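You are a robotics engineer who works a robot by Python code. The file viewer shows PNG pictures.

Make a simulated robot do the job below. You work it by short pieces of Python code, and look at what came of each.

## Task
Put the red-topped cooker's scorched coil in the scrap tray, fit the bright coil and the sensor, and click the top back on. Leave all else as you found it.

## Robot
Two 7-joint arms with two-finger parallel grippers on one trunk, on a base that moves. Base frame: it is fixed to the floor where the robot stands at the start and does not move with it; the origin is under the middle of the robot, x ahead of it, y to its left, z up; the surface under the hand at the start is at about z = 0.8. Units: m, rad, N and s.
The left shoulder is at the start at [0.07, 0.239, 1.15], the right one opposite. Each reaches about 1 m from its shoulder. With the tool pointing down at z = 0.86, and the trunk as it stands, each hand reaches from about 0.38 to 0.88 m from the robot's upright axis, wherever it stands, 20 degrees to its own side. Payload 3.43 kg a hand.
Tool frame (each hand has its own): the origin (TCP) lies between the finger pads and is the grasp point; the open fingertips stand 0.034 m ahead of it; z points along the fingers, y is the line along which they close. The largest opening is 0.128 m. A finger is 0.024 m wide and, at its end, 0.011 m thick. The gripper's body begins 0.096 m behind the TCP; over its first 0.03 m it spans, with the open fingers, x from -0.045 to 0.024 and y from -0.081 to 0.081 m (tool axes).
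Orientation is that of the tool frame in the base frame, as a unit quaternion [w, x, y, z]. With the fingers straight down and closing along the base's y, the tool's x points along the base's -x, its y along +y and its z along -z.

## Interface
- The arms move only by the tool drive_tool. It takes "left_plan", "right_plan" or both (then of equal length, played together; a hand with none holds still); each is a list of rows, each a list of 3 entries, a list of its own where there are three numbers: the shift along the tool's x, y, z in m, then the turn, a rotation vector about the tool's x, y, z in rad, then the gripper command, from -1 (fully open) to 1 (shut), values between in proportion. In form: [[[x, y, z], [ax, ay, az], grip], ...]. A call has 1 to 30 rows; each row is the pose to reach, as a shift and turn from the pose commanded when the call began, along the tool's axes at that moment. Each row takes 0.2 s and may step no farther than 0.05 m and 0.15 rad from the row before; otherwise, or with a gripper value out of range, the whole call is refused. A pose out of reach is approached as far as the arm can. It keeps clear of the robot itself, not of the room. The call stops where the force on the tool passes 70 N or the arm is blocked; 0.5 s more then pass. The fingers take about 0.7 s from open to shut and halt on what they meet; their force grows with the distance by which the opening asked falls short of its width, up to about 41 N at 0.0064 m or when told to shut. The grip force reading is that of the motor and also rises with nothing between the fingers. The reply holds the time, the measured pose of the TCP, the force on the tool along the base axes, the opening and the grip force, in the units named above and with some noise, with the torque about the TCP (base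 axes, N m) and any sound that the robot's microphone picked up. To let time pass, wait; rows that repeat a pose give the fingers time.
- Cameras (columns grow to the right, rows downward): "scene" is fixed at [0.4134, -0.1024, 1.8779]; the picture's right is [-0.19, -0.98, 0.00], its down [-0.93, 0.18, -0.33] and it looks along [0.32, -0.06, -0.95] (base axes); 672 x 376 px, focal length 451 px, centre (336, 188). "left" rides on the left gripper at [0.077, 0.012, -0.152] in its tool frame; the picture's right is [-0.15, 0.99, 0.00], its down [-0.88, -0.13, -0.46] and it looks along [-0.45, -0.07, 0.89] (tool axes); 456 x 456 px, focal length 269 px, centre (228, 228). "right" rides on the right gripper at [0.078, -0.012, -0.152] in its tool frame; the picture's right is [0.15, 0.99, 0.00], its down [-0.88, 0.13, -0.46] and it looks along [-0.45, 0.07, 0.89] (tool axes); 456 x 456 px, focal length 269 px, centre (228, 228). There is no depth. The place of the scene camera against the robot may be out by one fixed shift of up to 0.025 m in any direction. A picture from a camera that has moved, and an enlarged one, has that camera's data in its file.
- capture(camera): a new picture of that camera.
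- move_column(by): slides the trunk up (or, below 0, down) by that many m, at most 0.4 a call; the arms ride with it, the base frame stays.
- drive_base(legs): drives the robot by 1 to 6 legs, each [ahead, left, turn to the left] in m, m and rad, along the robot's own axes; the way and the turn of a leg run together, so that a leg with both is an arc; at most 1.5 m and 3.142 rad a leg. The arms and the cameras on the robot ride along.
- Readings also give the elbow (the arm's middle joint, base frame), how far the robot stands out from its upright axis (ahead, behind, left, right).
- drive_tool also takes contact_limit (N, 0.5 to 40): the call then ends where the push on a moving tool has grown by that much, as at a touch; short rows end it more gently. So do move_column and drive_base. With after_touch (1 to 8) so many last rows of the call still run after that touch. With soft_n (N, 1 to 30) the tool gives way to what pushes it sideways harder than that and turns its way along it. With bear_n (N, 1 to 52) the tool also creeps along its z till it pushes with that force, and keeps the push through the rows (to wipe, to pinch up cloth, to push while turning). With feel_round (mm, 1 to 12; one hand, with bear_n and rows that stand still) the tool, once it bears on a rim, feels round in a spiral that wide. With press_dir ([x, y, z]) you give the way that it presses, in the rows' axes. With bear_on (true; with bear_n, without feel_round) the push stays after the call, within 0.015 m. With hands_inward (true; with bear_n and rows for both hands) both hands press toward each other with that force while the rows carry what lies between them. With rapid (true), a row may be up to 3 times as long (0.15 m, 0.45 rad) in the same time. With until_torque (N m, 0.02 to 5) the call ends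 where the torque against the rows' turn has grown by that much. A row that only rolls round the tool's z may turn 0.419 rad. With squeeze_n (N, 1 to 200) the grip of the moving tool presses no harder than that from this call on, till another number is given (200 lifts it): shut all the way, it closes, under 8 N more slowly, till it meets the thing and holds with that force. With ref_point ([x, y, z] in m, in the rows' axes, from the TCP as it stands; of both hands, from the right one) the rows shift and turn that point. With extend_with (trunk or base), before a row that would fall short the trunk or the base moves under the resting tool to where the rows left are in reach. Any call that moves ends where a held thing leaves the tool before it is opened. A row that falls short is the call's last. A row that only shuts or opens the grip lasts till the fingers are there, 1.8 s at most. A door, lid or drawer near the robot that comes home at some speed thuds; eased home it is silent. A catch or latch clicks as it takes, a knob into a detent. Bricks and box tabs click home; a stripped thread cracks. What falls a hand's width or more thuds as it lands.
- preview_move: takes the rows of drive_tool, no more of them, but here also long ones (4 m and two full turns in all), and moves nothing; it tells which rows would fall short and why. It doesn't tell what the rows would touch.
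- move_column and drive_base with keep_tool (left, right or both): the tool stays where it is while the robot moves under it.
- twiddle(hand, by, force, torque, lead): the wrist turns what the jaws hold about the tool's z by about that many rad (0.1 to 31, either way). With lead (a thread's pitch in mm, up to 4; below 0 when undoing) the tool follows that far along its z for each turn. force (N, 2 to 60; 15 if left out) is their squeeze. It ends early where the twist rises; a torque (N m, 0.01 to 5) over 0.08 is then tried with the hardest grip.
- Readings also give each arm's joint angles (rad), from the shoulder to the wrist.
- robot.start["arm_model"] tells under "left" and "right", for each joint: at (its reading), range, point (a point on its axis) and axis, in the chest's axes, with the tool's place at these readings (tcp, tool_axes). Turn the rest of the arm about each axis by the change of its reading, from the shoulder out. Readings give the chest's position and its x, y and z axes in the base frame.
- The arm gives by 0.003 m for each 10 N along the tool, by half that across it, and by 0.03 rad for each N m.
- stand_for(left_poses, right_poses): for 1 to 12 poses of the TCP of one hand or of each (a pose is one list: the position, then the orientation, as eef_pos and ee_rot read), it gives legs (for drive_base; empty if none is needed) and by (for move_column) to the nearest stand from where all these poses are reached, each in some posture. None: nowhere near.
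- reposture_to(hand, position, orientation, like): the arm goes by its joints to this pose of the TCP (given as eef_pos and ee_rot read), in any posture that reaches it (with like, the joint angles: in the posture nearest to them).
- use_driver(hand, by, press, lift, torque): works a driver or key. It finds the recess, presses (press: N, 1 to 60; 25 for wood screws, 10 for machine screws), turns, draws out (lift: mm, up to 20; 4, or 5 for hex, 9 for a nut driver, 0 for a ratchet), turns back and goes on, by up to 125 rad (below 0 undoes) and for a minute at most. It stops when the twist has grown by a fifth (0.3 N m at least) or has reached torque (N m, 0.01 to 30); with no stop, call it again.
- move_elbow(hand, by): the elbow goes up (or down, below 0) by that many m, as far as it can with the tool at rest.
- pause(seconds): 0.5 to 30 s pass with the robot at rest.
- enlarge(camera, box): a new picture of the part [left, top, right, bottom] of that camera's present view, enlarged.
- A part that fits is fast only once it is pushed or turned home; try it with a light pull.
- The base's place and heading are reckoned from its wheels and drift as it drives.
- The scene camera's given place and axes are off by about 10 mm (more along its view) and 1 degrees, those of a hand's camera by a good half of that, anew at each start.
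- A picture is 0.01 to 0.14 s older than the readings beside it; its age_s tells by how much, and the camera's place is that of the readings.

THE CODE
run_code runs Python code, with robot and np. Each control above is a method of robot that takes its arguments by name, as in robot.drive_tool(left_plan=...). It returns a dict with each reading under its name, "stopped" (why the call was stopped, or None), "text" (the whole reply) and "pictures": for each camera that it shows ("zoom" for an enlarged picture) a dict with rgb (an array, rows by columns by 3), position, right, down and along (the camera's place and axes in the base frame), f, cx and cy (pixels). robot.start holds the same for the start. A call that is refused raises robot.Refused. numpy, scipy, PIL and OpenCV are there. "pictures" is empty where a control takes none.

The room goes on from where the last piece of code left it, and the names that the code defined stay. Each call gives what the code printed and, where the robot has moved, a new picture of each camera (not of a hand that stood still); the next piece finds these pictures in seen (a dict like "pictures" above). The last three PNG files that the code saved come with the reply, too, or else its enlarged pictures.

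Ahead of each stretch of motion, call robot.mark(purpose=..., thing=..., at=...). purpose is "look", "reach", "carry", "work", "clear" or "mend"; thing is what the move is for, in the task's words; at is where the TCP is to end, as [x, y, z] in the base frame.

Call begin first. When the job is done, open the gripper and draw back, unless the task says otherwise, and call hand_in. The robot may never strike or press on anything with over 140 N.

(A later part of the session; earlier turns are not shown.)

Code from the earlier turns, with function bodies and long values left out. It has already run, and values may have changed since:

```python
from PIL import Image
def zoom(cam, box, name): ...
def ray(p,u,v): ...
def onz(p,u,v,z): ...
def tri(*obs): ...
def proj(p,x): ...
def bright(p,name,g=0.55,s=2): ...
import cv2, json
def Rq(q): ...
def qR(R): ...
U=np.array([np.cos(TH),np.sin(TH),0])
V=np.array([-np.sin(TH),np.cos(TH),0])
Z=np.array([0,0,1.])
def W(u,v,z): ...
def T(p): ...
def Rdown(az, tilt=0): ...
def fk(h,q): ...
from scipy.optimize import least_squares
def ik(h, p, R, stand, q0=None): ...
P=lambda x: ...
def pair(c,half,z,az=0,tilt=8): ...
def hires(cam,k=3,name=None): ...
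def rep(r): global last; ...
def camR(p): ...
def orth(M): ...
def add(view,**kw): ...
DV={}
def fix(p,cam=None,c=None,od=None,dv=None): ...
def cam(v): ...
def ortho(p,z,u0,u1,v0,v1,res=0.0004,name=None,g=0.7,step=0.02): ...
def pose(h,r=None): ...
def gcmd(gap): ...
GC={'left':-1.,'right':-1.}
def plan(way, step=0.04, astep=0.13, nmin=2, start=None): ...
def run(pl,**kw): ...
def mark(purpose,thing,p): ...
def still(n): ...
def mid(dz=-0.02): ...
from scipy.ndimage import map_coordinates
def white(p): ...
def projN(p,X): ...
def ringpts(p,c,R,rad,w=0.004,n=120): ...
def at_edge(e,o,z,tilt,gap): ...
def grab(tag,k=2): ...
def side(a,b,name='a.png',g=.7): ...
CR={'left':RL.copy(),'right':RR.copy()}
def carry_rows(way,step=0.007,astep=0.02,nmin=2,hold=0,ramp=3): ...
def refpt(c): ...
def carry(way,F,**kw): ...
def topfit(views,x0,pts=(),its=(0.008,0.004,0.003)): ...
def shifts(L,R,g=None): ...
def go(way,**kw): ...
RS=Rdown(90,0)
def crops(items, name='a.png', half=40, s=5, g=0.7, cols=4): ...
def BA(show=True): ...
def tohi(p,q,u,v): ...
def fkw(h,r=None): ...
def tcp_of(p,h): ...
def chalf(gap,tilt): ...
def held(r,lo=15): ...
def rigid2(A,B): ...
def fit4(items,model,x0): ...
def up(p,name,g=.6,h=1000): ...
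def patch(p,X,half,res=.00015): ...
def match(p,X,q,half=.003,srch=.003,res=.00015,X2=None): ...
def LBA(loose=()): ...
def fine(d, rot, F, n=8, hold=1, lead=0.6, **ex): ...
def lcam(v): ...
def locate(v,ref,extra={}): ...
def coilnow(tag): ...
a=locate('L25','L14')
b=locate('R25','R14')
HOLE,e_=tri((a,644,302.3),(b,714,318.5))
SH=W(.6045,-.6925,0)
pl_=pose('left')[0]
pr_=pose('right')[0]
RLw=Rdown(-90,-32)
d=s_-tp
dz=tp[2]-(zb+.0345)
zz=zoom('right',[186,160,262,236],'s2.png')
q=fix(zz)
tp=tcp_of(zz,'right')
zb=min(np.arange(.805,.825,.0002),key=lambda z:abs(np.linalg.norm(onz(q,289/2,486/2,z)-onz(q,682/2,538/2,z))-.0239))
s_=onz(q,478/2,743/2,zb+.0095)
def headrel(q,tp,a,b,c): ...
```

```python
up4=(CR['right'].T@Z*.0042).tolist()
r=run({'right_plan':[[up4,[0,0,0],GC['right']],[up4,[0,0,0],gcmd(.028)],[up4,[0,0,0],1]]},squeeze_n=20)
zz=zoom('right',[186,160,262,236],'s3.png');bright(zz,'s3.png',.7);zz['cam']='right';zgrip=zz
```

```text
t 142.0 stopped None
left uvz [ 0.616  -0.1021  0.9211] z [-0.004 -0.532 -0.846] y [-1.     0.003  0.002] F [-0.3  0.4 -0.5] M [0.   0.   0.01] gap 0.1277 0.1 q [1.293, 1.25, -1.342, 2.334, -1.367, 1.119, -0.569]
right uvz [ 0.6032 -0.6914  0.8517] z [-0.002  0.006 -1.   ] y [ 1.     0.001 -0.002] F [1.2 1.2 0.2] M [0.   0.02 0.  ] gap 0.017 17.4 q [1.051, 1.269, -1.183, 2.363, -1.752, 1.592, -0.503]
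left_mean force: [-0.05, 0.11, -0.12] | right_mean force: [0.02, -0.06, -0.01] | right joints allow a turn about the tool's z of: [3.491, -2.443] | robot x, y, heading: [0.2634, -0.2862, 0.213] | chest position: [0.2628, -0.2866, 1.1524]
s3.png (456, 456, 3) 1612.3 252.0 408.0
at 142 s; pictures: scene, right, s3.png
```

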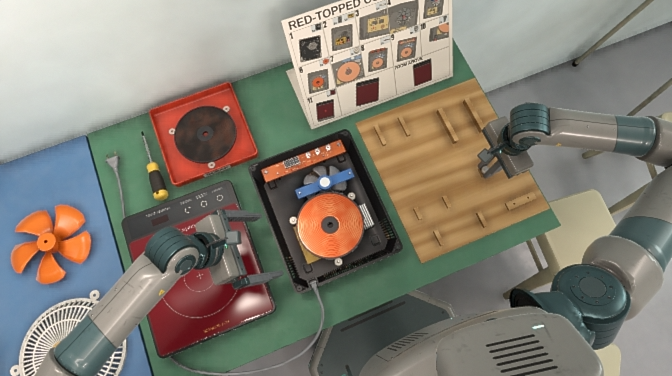

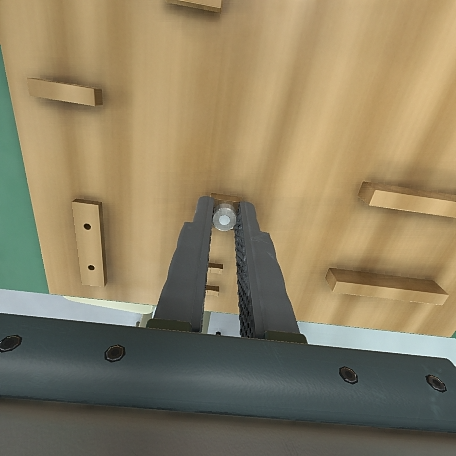

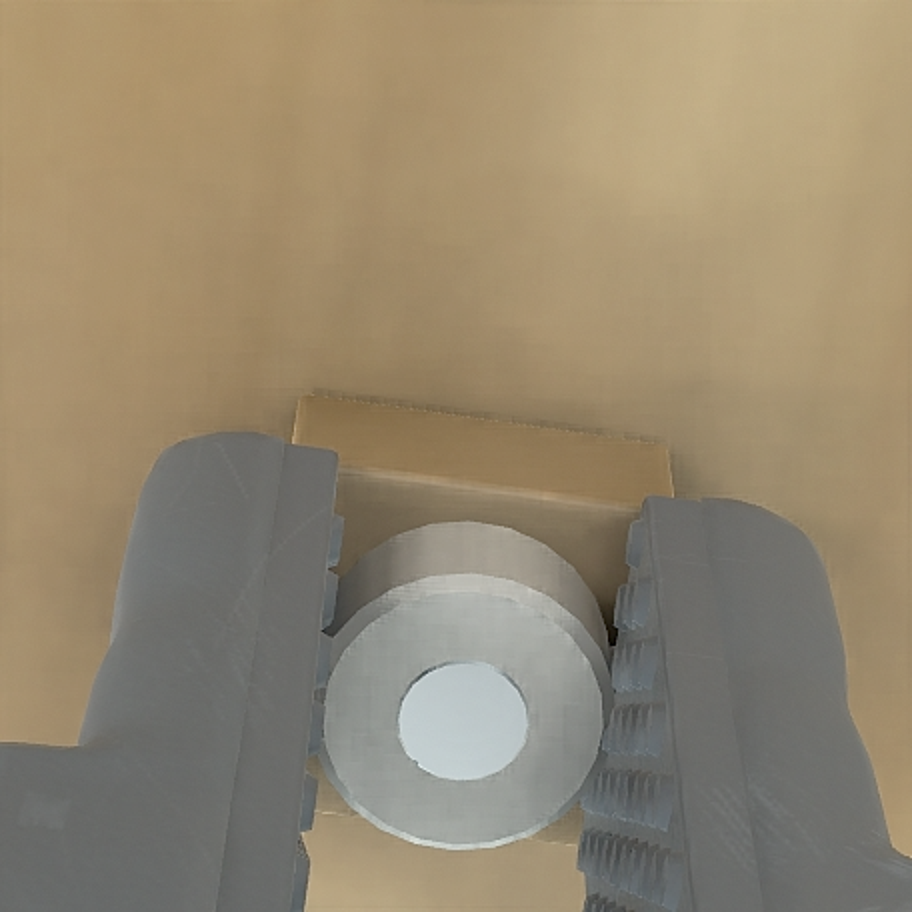

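```python
pr_=pose('right')[0];HO=W(.6155,-.2698,0)
mark('carry','sensor',HO+Z*.889)
r=go({'right':[(pr_+Z*.025,None,1),(pr_+W(0,.05,.06),None,1),(W(.612,-.43,.928),None,1),(HO+W(0,-.025,.922),None,1),(HO+Z*.905,RS,1)]},step=.035,check=True)
L26,R26=grab('26',3)
def zpair(tag):
    out=[]
    for h in('left','right'):
        p=fix(robot.capture(camera=h)['pictures'][h],h);c_=proj(p,HO+Z*.862);c_=np.clip(np.round(c_),38,418)
        z=robot.enlarge(camera=h,box=[c_[0]-38,c_[1]-38,c_[0]+38,c_[1]+38])['pictures']['zoom'];z['cam']=h;out.append(z)
    Image.fromarray((255*(np.hstack([z['rgb'] for z in out])/255.)**.7).astype(np.uint8)).resize((1824,912),Image.BICUBIC).save('z%s.png'%tag);return out
zl,zr=zpair('26')
```

```text
20 every row is in reach
t 146.7 stopped None
left uvz [ 0.6167 -0.1014  0.9223] z [-0.004 -0.532 -0.846] y [-1.     0.003  0.002] F [-0.4 -0.1 -0.8] M [0.03 0.   0.  ] gap 0.1277 0.0 q [1.321, 1.251, -1.372, 2.337, -1.365, 1.11, -0.565]
right uvz [ 0.6154 -0.2707  0.9077] z [ 0.001  0.011 -1.   ] y [ 1.    -0.001  0.001] F [1.2 0.7 0.7] M [-0.   -0.02  0.02] gap 0.017 17.5 q [1.466, 0.145, -1.484, 2.063, -1.637, 1.672, 0.344]
right joints allow a turn about the tool's z of: [2.618, -3.316] | robot x, y, heading: [0.2634, -0.2862, 0.213] | chest position: [0.2633, -0.2839, 1.1511]
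at 147 s; pictures: scene, right, z26.png
```

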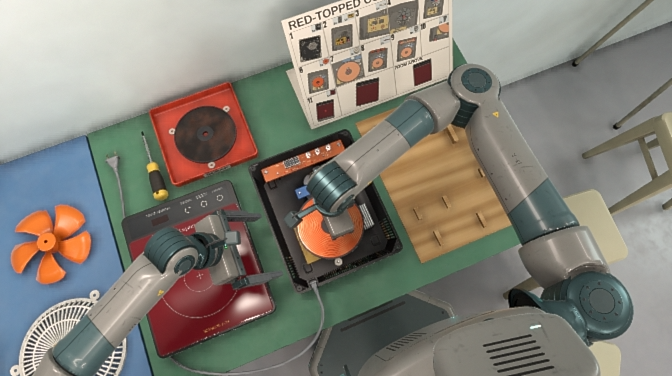

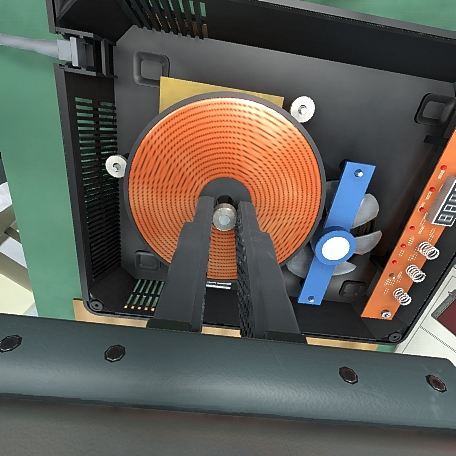

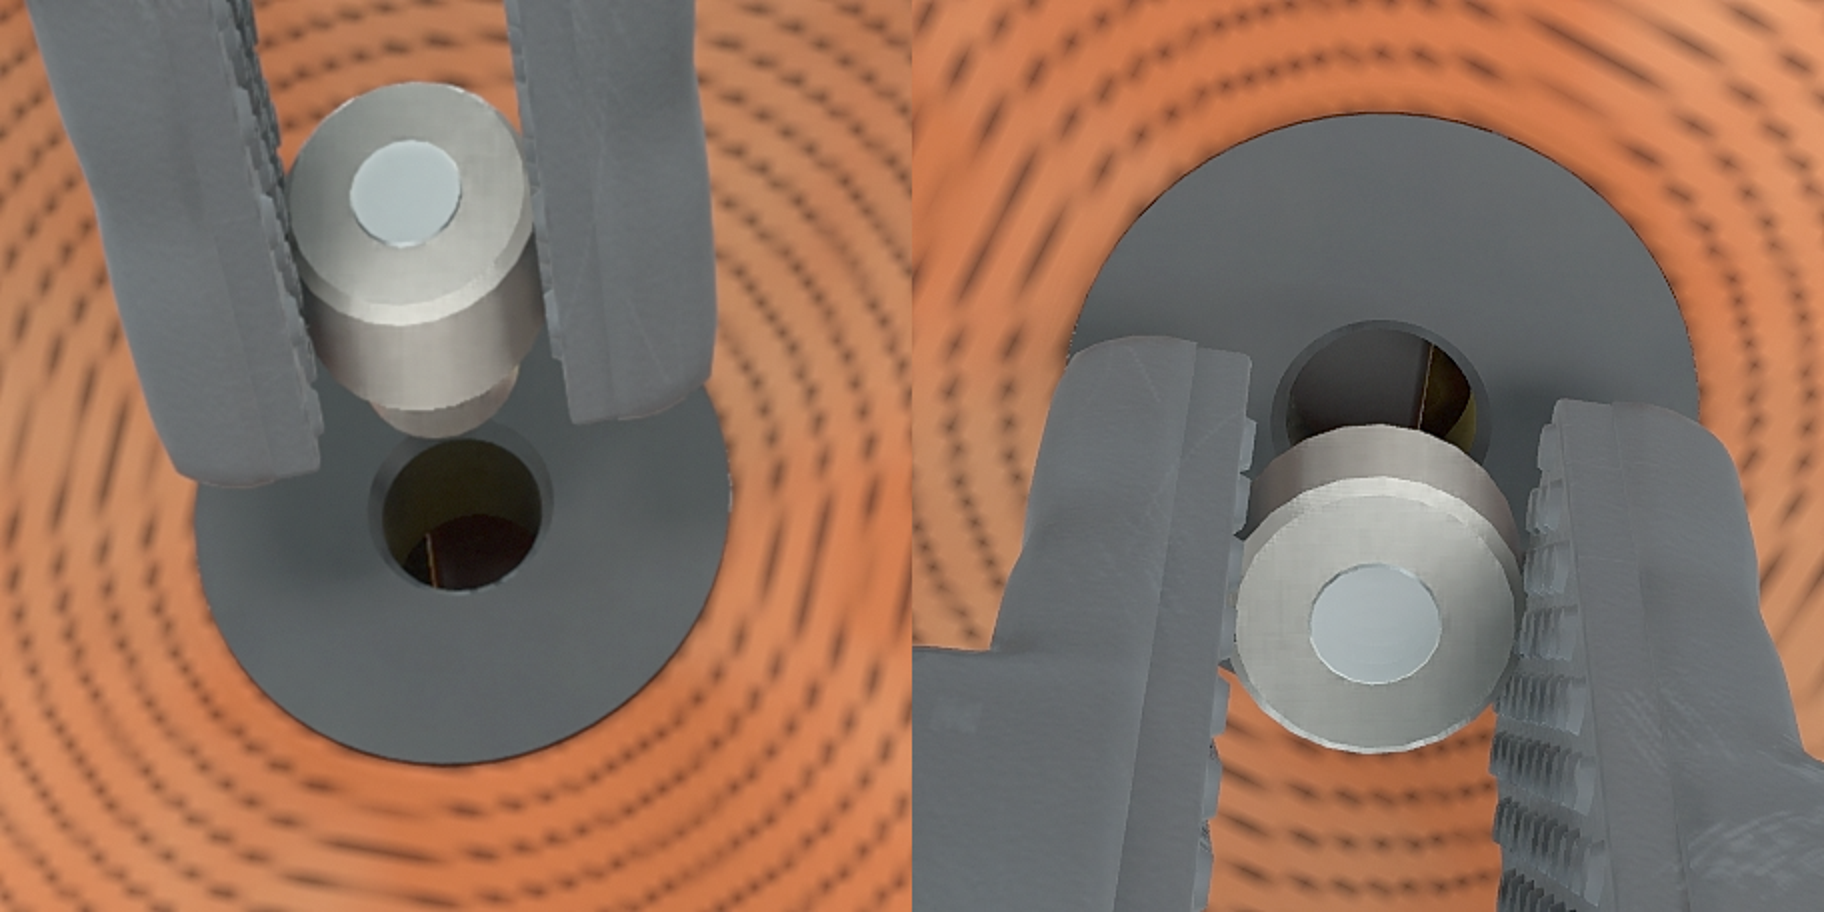

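```python
def pin_to(p,uv,X):
    q=fix(p);o_,d_=ray(q,uv[0]/2,uv[1]/2);e=(X-o_)-d_*((X-o_)@d_);q['position']=q['position']+e;return q,e
HX=W(.616,-.2698,.8545)
ql,e1_=pin_to(zl,(461,507),HX);qr,e2_=pin_to(zr,(469,420),HX);print(T(e1_),T(e2_))
cap,e=tri((ql,405.5/2,193/2),(qr,464/2,624/2));print('cap',T(cap-HX)*1000,e)
def circ3(c,ax,r,n=72):
    x=np.cross(ax,V);x/=np.linalg.norm(x);y=np.cross(ax,x);a=np.linspace(0,2*np.pi,n);return c+r*(np.outer(np.cos(a),x)+np.outer(np.sin(a),y))
def dist2(p,P3,uv):
    q=projN(p,P3)*2;return np.min(np.linalg.norm(q-np.array(uv),axis=1))*(1 if cv2.pointPolygonTest(q.astype(np.float32),tuple(map(float,uv)),False)>0 else -1)
def f(x):
    c=HX+W(*x[:3])/1000;ax=W(x[3],x[4],1);ax/=np.linalg.norm(ax)
    res=list(proj(ql,c)*2-(405.5,193))+list(proj(qr,c)*2-(464,624))
    hb=circ3(c-ax*x[5]/1000,ax,.009,1500);sb=circ3(c-ax*x[6]/1000,ax,.006,1500)
    res+=[dist2(ql,hb,uv) for uv in((420,410),(370,400),(330,372),(519,366),(470,401))]+[dist2(qr,hb,(u-912,v)) for u,v in((1380,424),(1290,452),(1480,466))]
    res+=[dist2(ql,sb,uv) for uv in((438,438),(372,403),(400,430),(490,419),(517,372))]
    return res
s=least_squares(f,[*T(cap-HX)*1000,0,0,10,16],diff_step=1e-3,x_scale=[1,1,1,.05,.05,1,1]);print(s.x,s.fun.round(1))
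x=s.x;tip=x[:3]-np.array([x[3],x[4],1])*x[6];print('stem tip',tip)
```

```text
[-0.0001  0.001  -0.0008] [-0.0004  0.0002 -0.0001]
cap [ 0.0153 -1.8721 28.4426] [0.0, 0.0]
[-0.0249 -1.6432 28.7815  0.0193 -0.0103  9.2382 15.6797] [ 0.6 -0.7  0.2 -0.9  1.   1.4  0.1 -1.4 -1.  -1.2  1.6 -0.8  0.1  1.1
  0.3 -1.   1. ]
stem tip [-0.3279 -1.4814 13.1018]
at 147 s; pictures: none, as the robot has not moved
```

```python
d=W(.0003,.0015,0);capoff=W(*(tip-x[:3]))/1000
r=run(shifts(None,[d*.5-Z*.002,d-Z*.006,d-Z*.0095,d-Z*.011]))
zl,zr=zpair('27')
```

```text
t 147.8 stopped None
left uvz [ 0.6167 -0.1013  0.9222] z [-0.004 -0.532 -0.846] y [-1.     0.003  0.002] F [ 0.4  0.2 -0.8] M [ 0.01 -0.02  0.02] gap 0.1277 0.1 q [1.321, 1.251, -1.372, 2.337, -1.365, 1.11, -0.565]
right uvz [ 0.6144 -0.2691  0.8972] z [ 0.001  0.011 -1.   ] y [ 1.    -0.001  0.001] F [ 0.8 -0.1  0.9] M [ 0.02 -0.01 -0.01] gap 0.017 17.4 q [1.449, 0.143, -1.499, 2.059, -1.66, 1.663, 0.34]
right joints allow a turn about the tool's z of: [2.618, -3.316] | robot x, y, heading: [0.2634, -0.2862, 0.213] | chest position: [0.2634, -0.2838, 1.1511]
at 148 s; pictures: scene, right, z27.png
```

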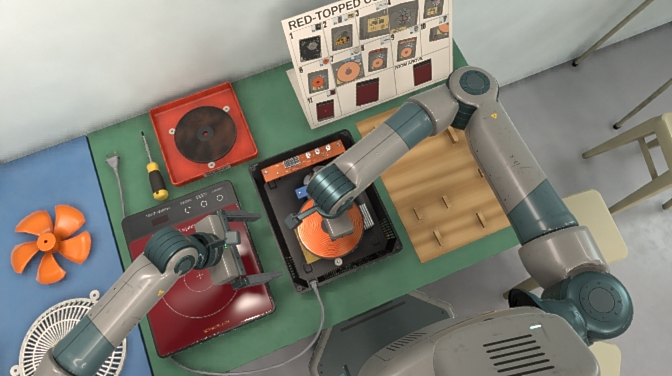

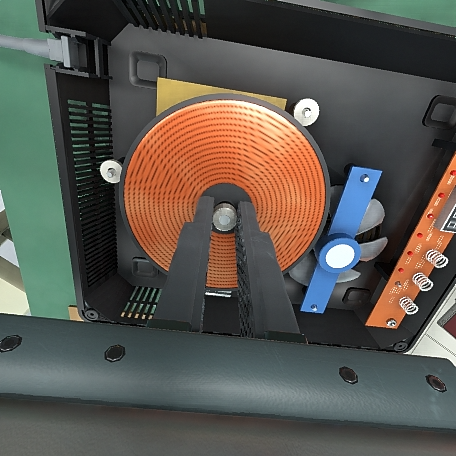

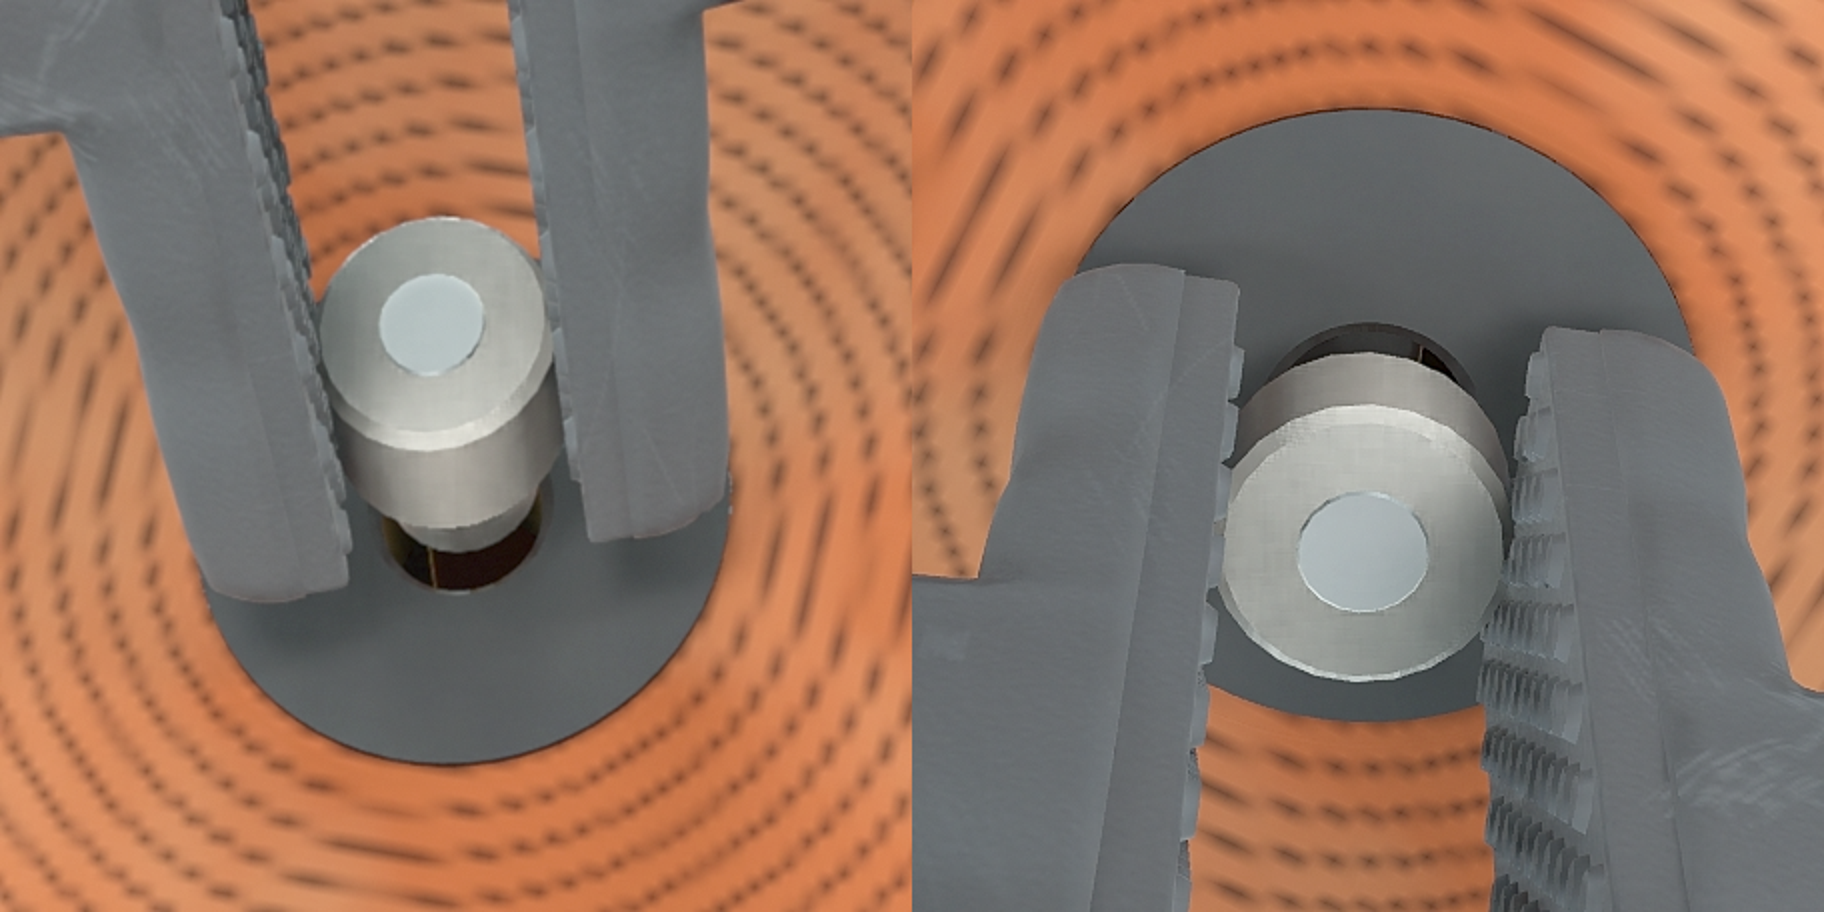

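```python
ql,_=pin_to(zl,(461,507),HX);qr,_=pin_to(zr,(463,426),HX)
cap,e=tri((ql,432/2,325/2),(qr,451/2,552/2));t_=T(cap+capoff-HX);print('tip',t_*1000,e)
d=W(-t_[0],-t_[1],0);assert np.linalg.norm(d)<.002
h=t_[2]+.0064+.0012
r=run(shifts(None,[d*.8-Z*.0004,d-Z*.001]+[d-Z*k for k in np.linspace(.0025,h,7)]),contact_limit=5)
zl,zr=zpair('28')
```

```text
tip [-0.7109 -0.5732  1.9896] [0.0002, 0.0002]
t 149.8 stopped stopped in row 7 (right hand): the force on the tool changed by as much as was asked; the commanded pose now lies on the row's line, as far along as the tool got
left uvz [ 0.6167 -0.1013  0.9222] z [-0.005 -0.533 -0.846] y [-1.     0.004  0.004] F [ 0.7 -0.   0.1] M [ 0.02  0.02 -0.04] gap 0.1277 0.0 q [1.321, 1.251, -1.372, 2.337, -1.365, 1.11, -0.567]
right uvz [ 0.617  -0.2686  0.8937] z [-0.    0.01 -1.  ] y [ 1.    -0.001 -0.   ] F [-0.3 -0.3  0.6] M [0.01 0.02 0.03] gap 0.017 16.7 q [1.447, 0.141, -1.501, 2.053, -1.663, 1.662, 0.335]
right joints allow a turn about the tool's z of: [2.618, -3.316] | robot x, y, heading: [0.2634, -0.2863, 0.213] | chest position: [0.2632, -0.2839, 1.151] | stopped in row 7 (right hand): the force on the tool changed by as much as was asked; the commanded pose now lies on the row's line, as far along as the tool got
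at 150 s; pictures: scene, z28.png
```

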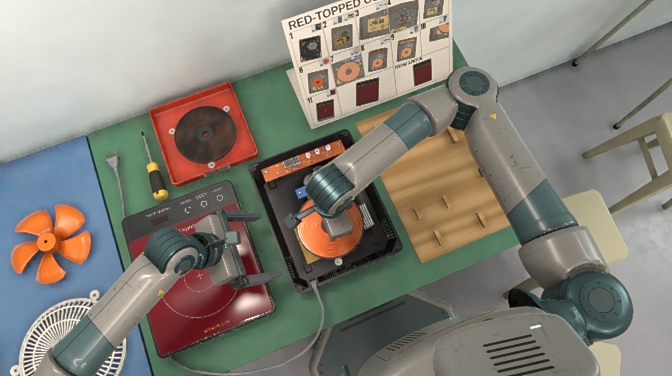

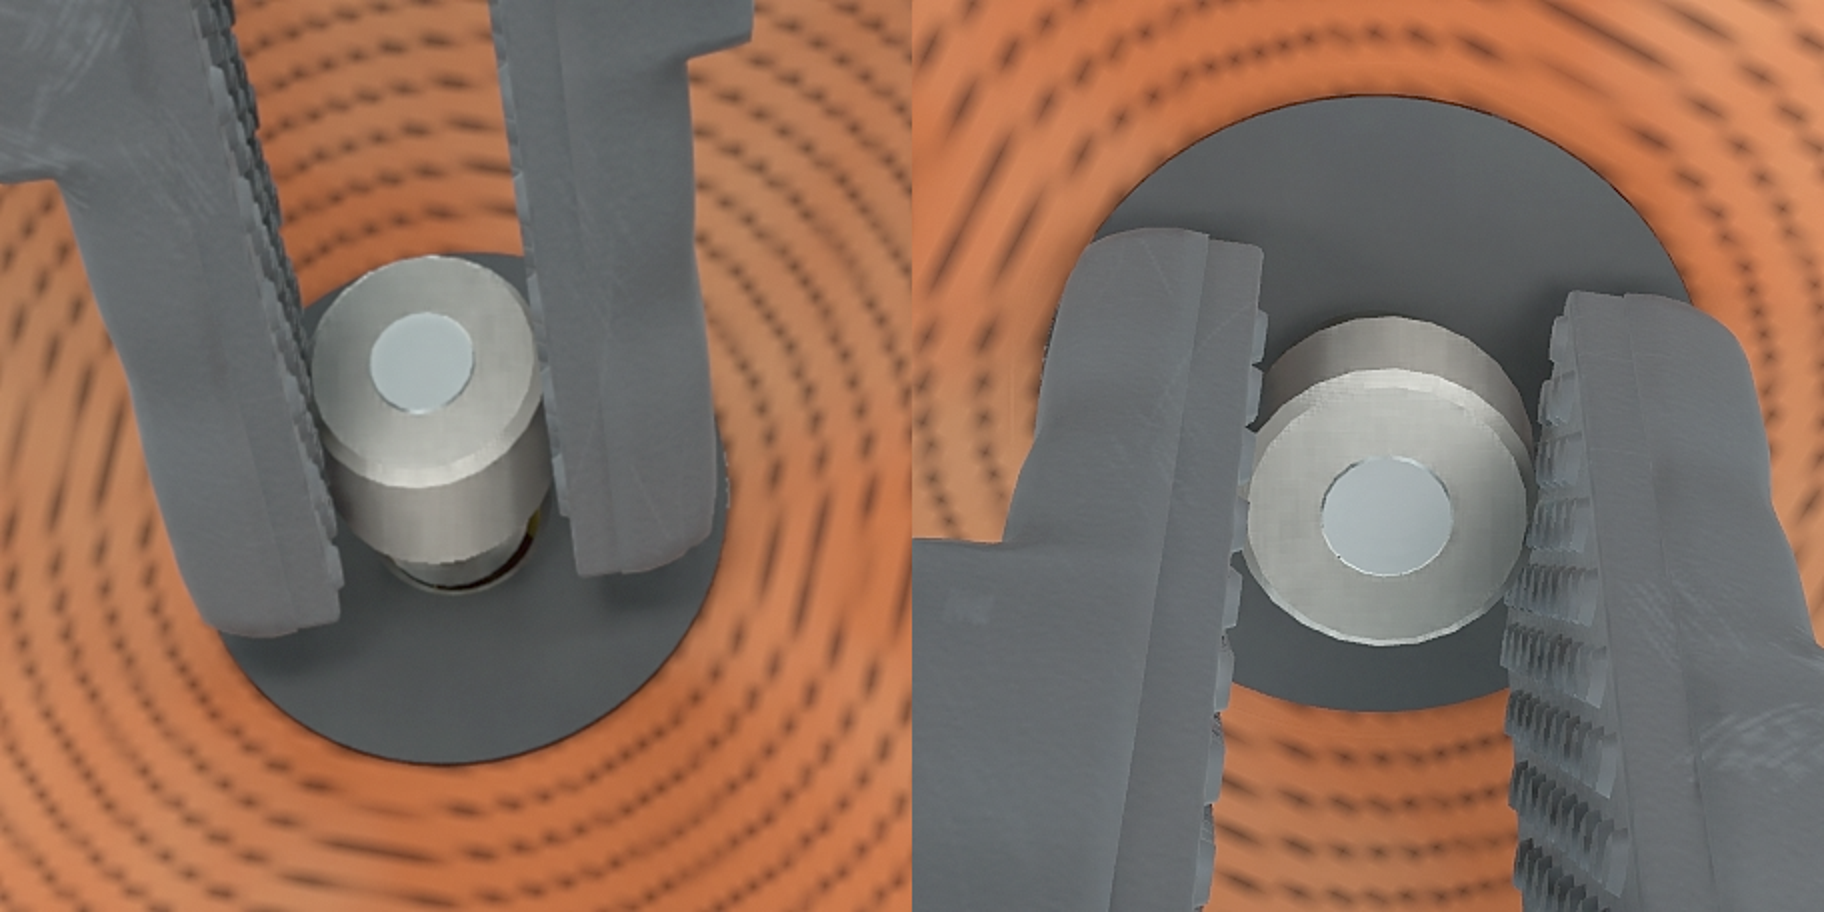

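```python
def hubfit(p):
    q=fix(p);im=q['rgb'].astype(float);o_=(im[...,0]-im[...,2]);P_=[]
    for a in np.linspace(0,2*np.pi,180):
        rr=.0213+np.linspace(-.003,.003,121);uv=projN(q,HX+np.outer(rr,U*np.cos(a)+V*np.sin(a)))
        if uv.min()<1 or uv.max()>454: continue
        s=map_coordinates(o_,[uv[:,1]-.5,uv[:,0]-.5],order=1)
        if s[0]<12 and s[-1]>60: P_.append(uv[np.argmax(s>45)])
    f=lambda x:[(np.linalg.norm(onz(q,*uv,x[2])-x)-.0213)*1000 for uv in P_]
    s=least_squares(f,HX,x_scale=.001,loss='cauchy',f_scale=.05);q['position']=q['position']+HX-s.x;print(len(P_),T(s.x-HX)*1000,np.median(abs(s.fun)).round(3));return q
ql,qr=hubfit(zl),hubfit(zr);print(proj(ql,HX)*2,proj(qr,HX)*2)
cap,e=tri((ql,421.5/2,362.5/2),(qr,475/2,516/2));t_=T(cap+capoff-HX);print('tip',t_*1000,e)
for z in(-.001,0): print(z,[T(onz(q,*uv,HX[2]+z-capoff[2])+capoff-HX)*1000 for q,uv in((ql,(421.5/2,362.5/2)),(qr,(475/2,516/2)))])
```

```text
133 [0.1851 1.4196 3.7225] 0.04
115 [0.1002 0.8725 2.7353] 0.026
[458.8538 507.7709] [463.8204 418.4078]
tip [0.3979 1.0102 0.3631] [0.0001, 0.0001]
-0.001 [array([ 0.5041, -0.1319, -1.    ]), array([ 0.4293,  0.379 , -1.    ])]
0 [array([0.4678, 0.6993, 0.    ]), array([0.3646, 0.8473, 0.    ])]
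at 150 s; pictures: none, as the robot has not moved
```

```python
d=W(-.00045,-.00075,0)
mark('work','sensor',HO+Z*.888)
r=run(shifts(None,[d+Z*.0003]))
r=run(shifts(None,[Z*0]*3),bear_n=6,feel_round=1.5)
zl,zr=zpair('29')
```

```text
t 150.5 stopped None
left uvz [ 0.6167 -0.1013  0.9223] z [-0.004 -0.532 -0.846] y [-1.     0.003  0.002] F [-0.8  0.5 -0.1] M [-0.01  0.01 -0.02] gap 0.1277 0.0 q [1.321, 1.251, -1.372, 2.337, -1.365, 1.11, -0.565]
right uvz [ 0.6156 -0.2663  0.894 ] z [ 0.001  0.011 -1.   ] y [ 1.    -0.001  0.001] F [-0.   0.3  0.2] M [ 0.01 -0.   -0.02] gap 0.017 17.0 q [1.445, 0.143, -1.503, 2.056, -1.665, 1.662, 0.339]
right joints allow a turn about the tool's z of: [2.618, -3.316] | robot x, y, heading: [0.2634, -0.2862, 0.213] | chest position: [0.2634, -0.2839, 1.1511]
t 168.4 stopped None
left uvz [ 0.6167 -0.1012  0.9223] z [-0.004 -0.532 -0.846] y [-1.     0.003  0.002] F [-0.6 -0.2  0.4] M [ 0.01  0.02 -0.03] gap 0.1277 0.1 q [1.321, 1.251, -1.372, 2.337, -1.365, 1.11, -0.567]
right uvz [ 0.6158 -0.2676  0.8882] z [ 0.001  0.006 -1.   ] y [1.    0.004 0.001] F [-0.2  0.   6.4] M [-0.06 -0.06 -0.02] gap 0.0169 17.2 q [1.436, 0.14, -1.511, 2.051, -1.676, 1.665, 0.333]
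left_mean force: [-0.03, -0.05, -0.01] | right_mean force: [0.41, -1.06, 5.65] | right joints allow a turn about the tool's z of: [2.618, -3.316] | the right tool went since the first touch: [0.0001, -0.0001, -0.0001] | robot x, y, heading: [0.2634, -0.2862, 0.213] | chest position: [0.2631, -0.2838, 1.1512]
at 168 s; pictures: scene, right, z29.png
```

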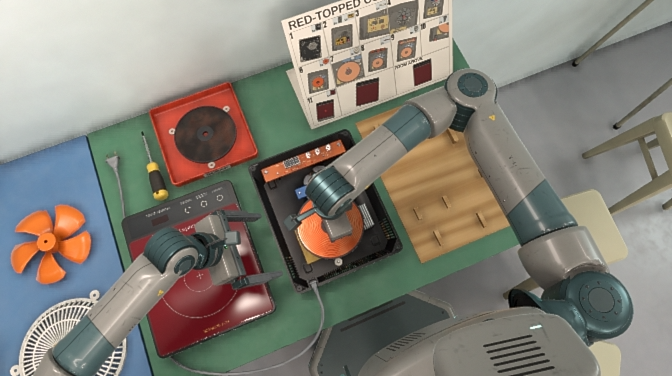

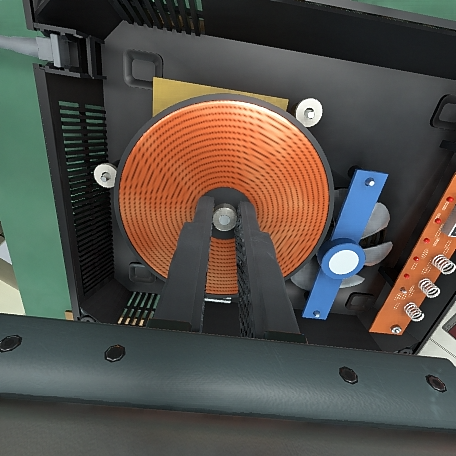

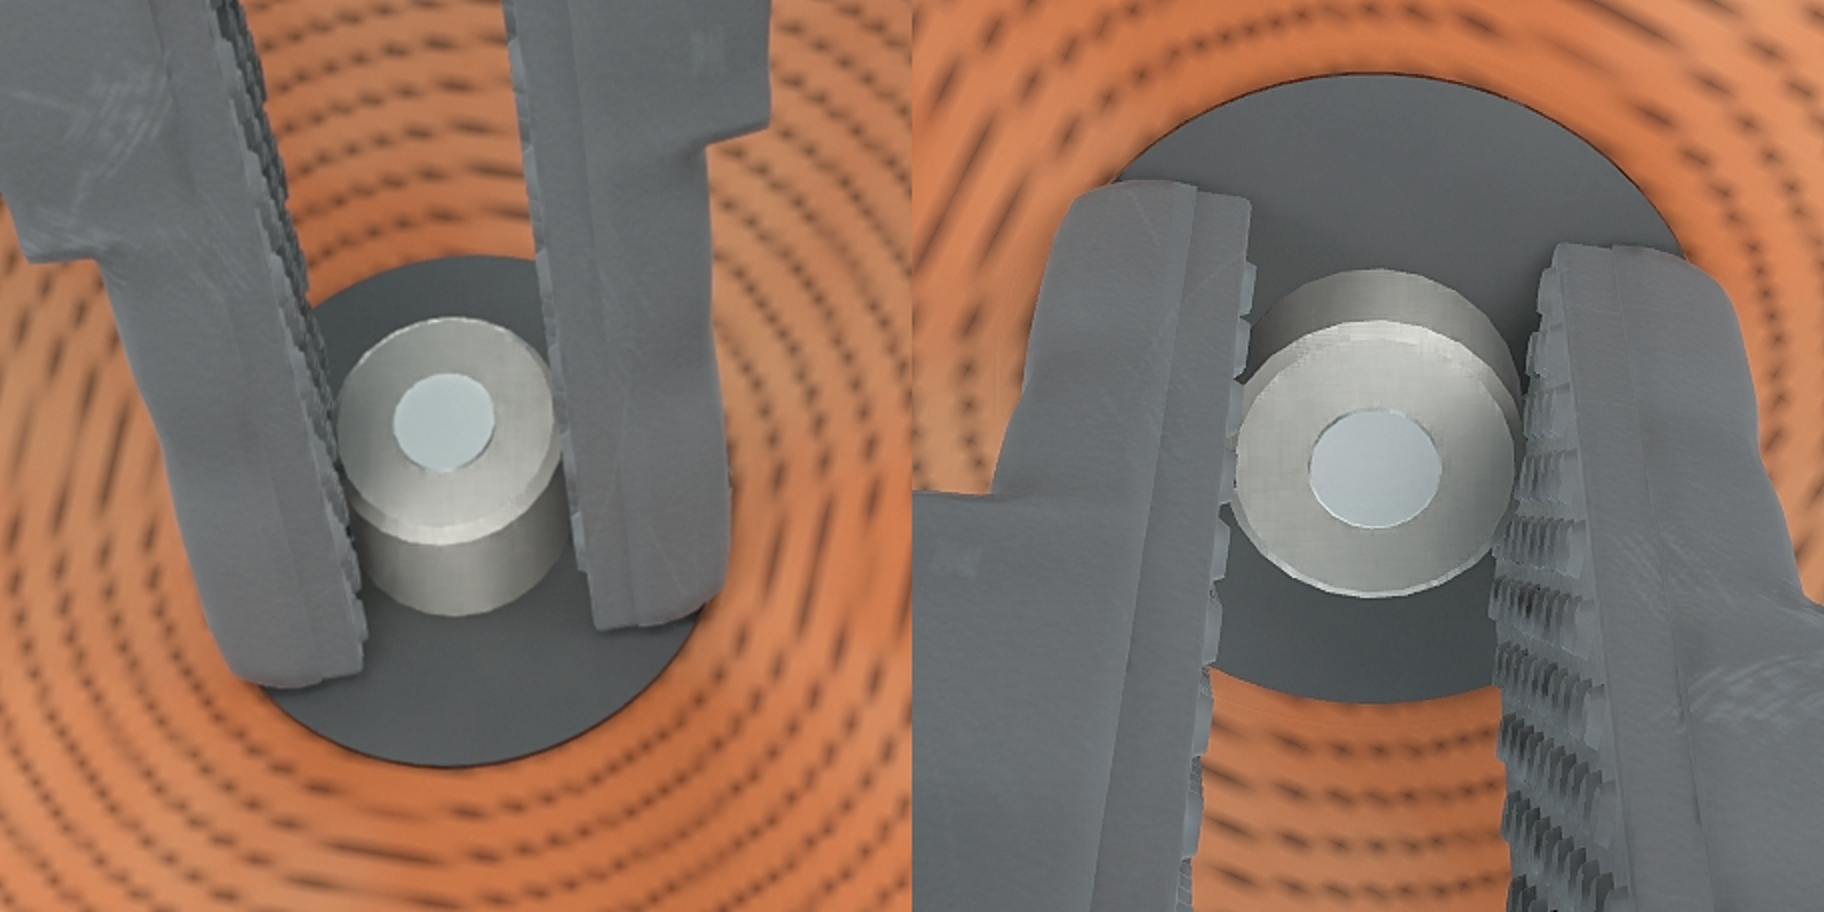

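```python
mark('clear','sensor',HO+Z*.915)
z_=lambda k:(CR['right'].T@Z*k).tolist()
r=run({'right_plan':[[z_(.0018),[0,0,0],1],[z_(.0018),[0,0,0],gcmd(.032)],[z_(.006),[0,0,0],gcmd(.036)],[z_(.016),[0,0,0],gcmd(.04)],[z_(.028),[0,0,0],gcmd(.05)]]})
zl,zr=zpair('30');grab('30',3)
S30=fix(hires('scene',2,'s30.png'),dv=DV['S1'])
```

```text
t 170.0 stopped None
left uvz [ 0.6166 -0.1011  0.9223] z [-0.004 -0.532 -0.846] y [-1.     0.003  0.002] F [0.2 0.4 0.8] M [-0.03  0.01  0.05] gap 0.1277 0.0 q [1.321, 1.251, -1.372, 2.337, -1.365, 1.11, -0.567]
right uvz [ 0.615  -0.2689  0.9135] z [ 0.001  0.008 -1.   ] y [ 1.    -0.003  0.001] F [-0.3  0.8  0.1] M [-0.02 -0.01 -0.05] gap 0.0499 0.1 q [1.471, 0.138, -1.473, 2.059, -1.625, 1.684, 0.353]
right joints allow a turn about the tool's z of: [2.618, -3.316] | robot x, y, heading: [0.2634, -0.2863, 0.213] | chest position: [0.2632, -0.2838, 1.1511]
at 170 s; pictures: scene, right, z30.png, s30.png
```

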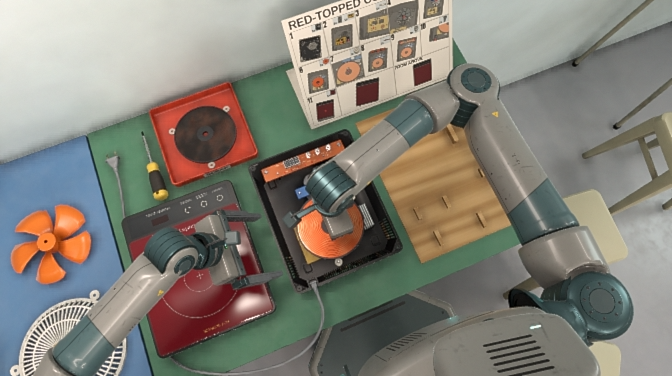

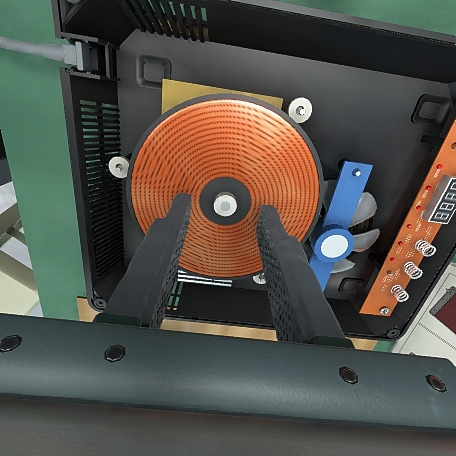

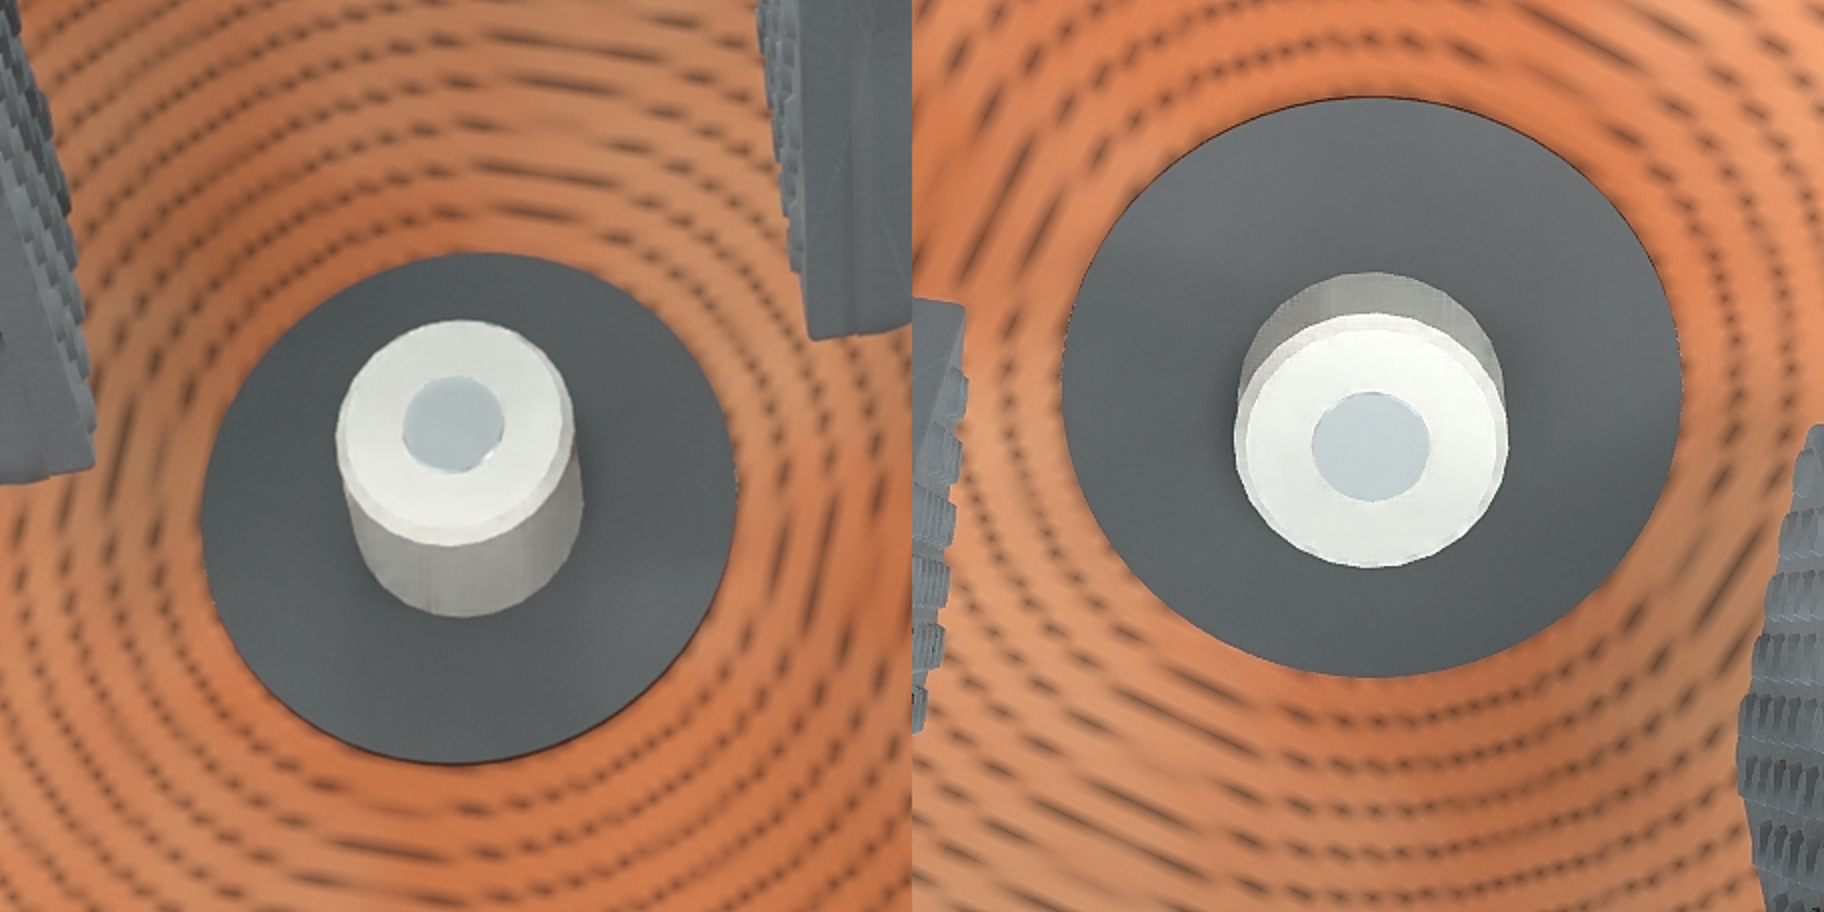

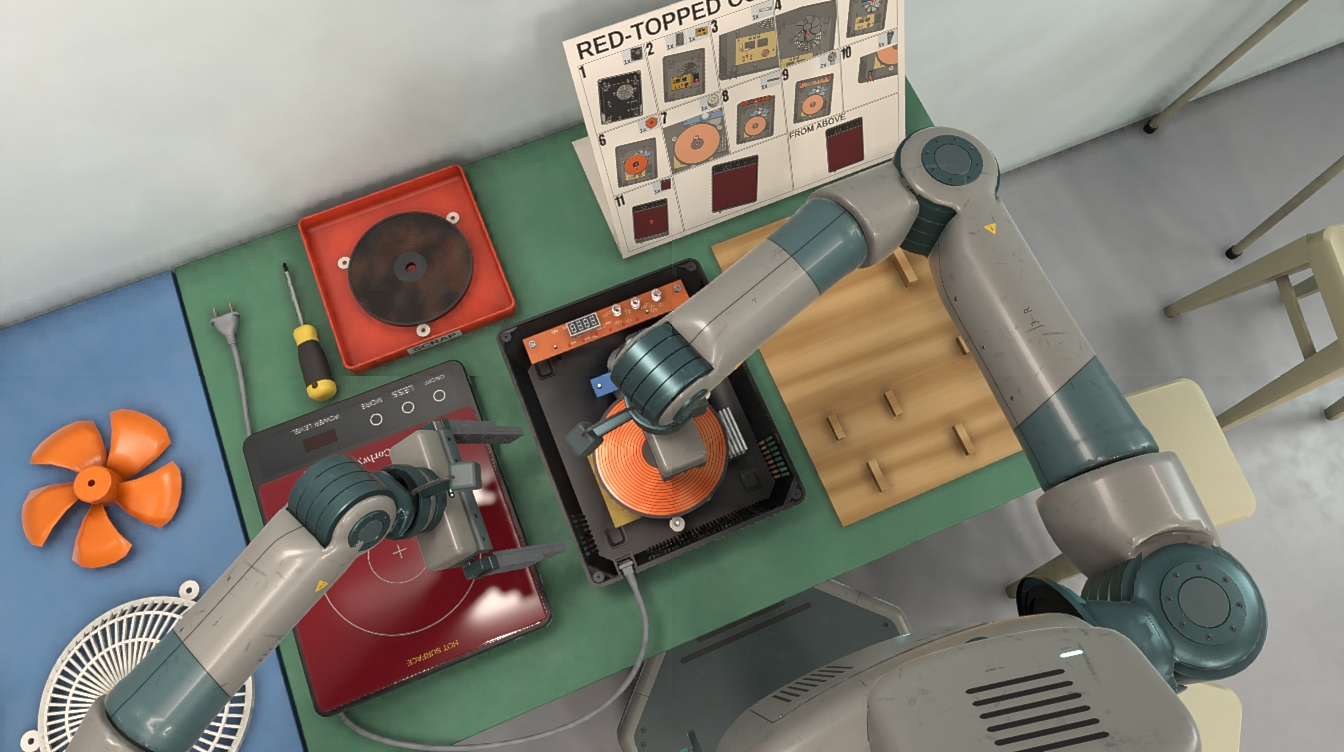

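```python
TR=(.645,.055);a=pair(TR,.168,.897,0,12);pl_=pose('left')[0];pr_=pose('right')[0]
mark('reach',"cooker's top",pair(TR,.157,.846,0,12)[1][0])
r=go({'left':[(W(.632,.09,.925),Rdown(-90,-20),-1),(*a[0],-1)],'right':[(W(.63,-.18,.918),Rdown(90,-7),gcmd(.1)),(*a[1],-1)]},step=.035,check=True,squeeze_n=200)
L31,R31=grab('31',3);up(L31,'l31.png',.7);up(R31,'r31.png',.7,1050)
```

```text
13 every row is in reach
t 173.9 stopped None
left uvz [0.6447 0.2223 0.8947] z [-0.002 -0.209 -0.978] y [-1.    -0.     0.002] F [-0.5 -1.2  0.1] M [0.04 0.02 0.01] gap 0.1277 0.1 q [1.241, 1.531, -1.292, 1.824, -1.395, 1.466, -1.302]
right uvz [ 0.6451 -0.1131  0.8997] z [ 0.002  0.212 -0.977] y [1.    0.    0.002] F [-0.3 -0.4 -0.7] M [ 0.02 -0.    0.02] gap 0.1258 0.0 q [1.412, -0.094, -1.459, 1.717, -1.765, 1.508, 0.223]
left joints allow a turn about the tool's z of: [1.571, -4.189] | right joints allow a turn about the tool's z of: [2.967, -3.142] | robot x, y, heading: [0.2634, -0.2862, 0.213] | chest position: [0.2636, -0.2831, 1.1513]
at 174 s; pictures: scene, right, left, l31.png, r31.png
```

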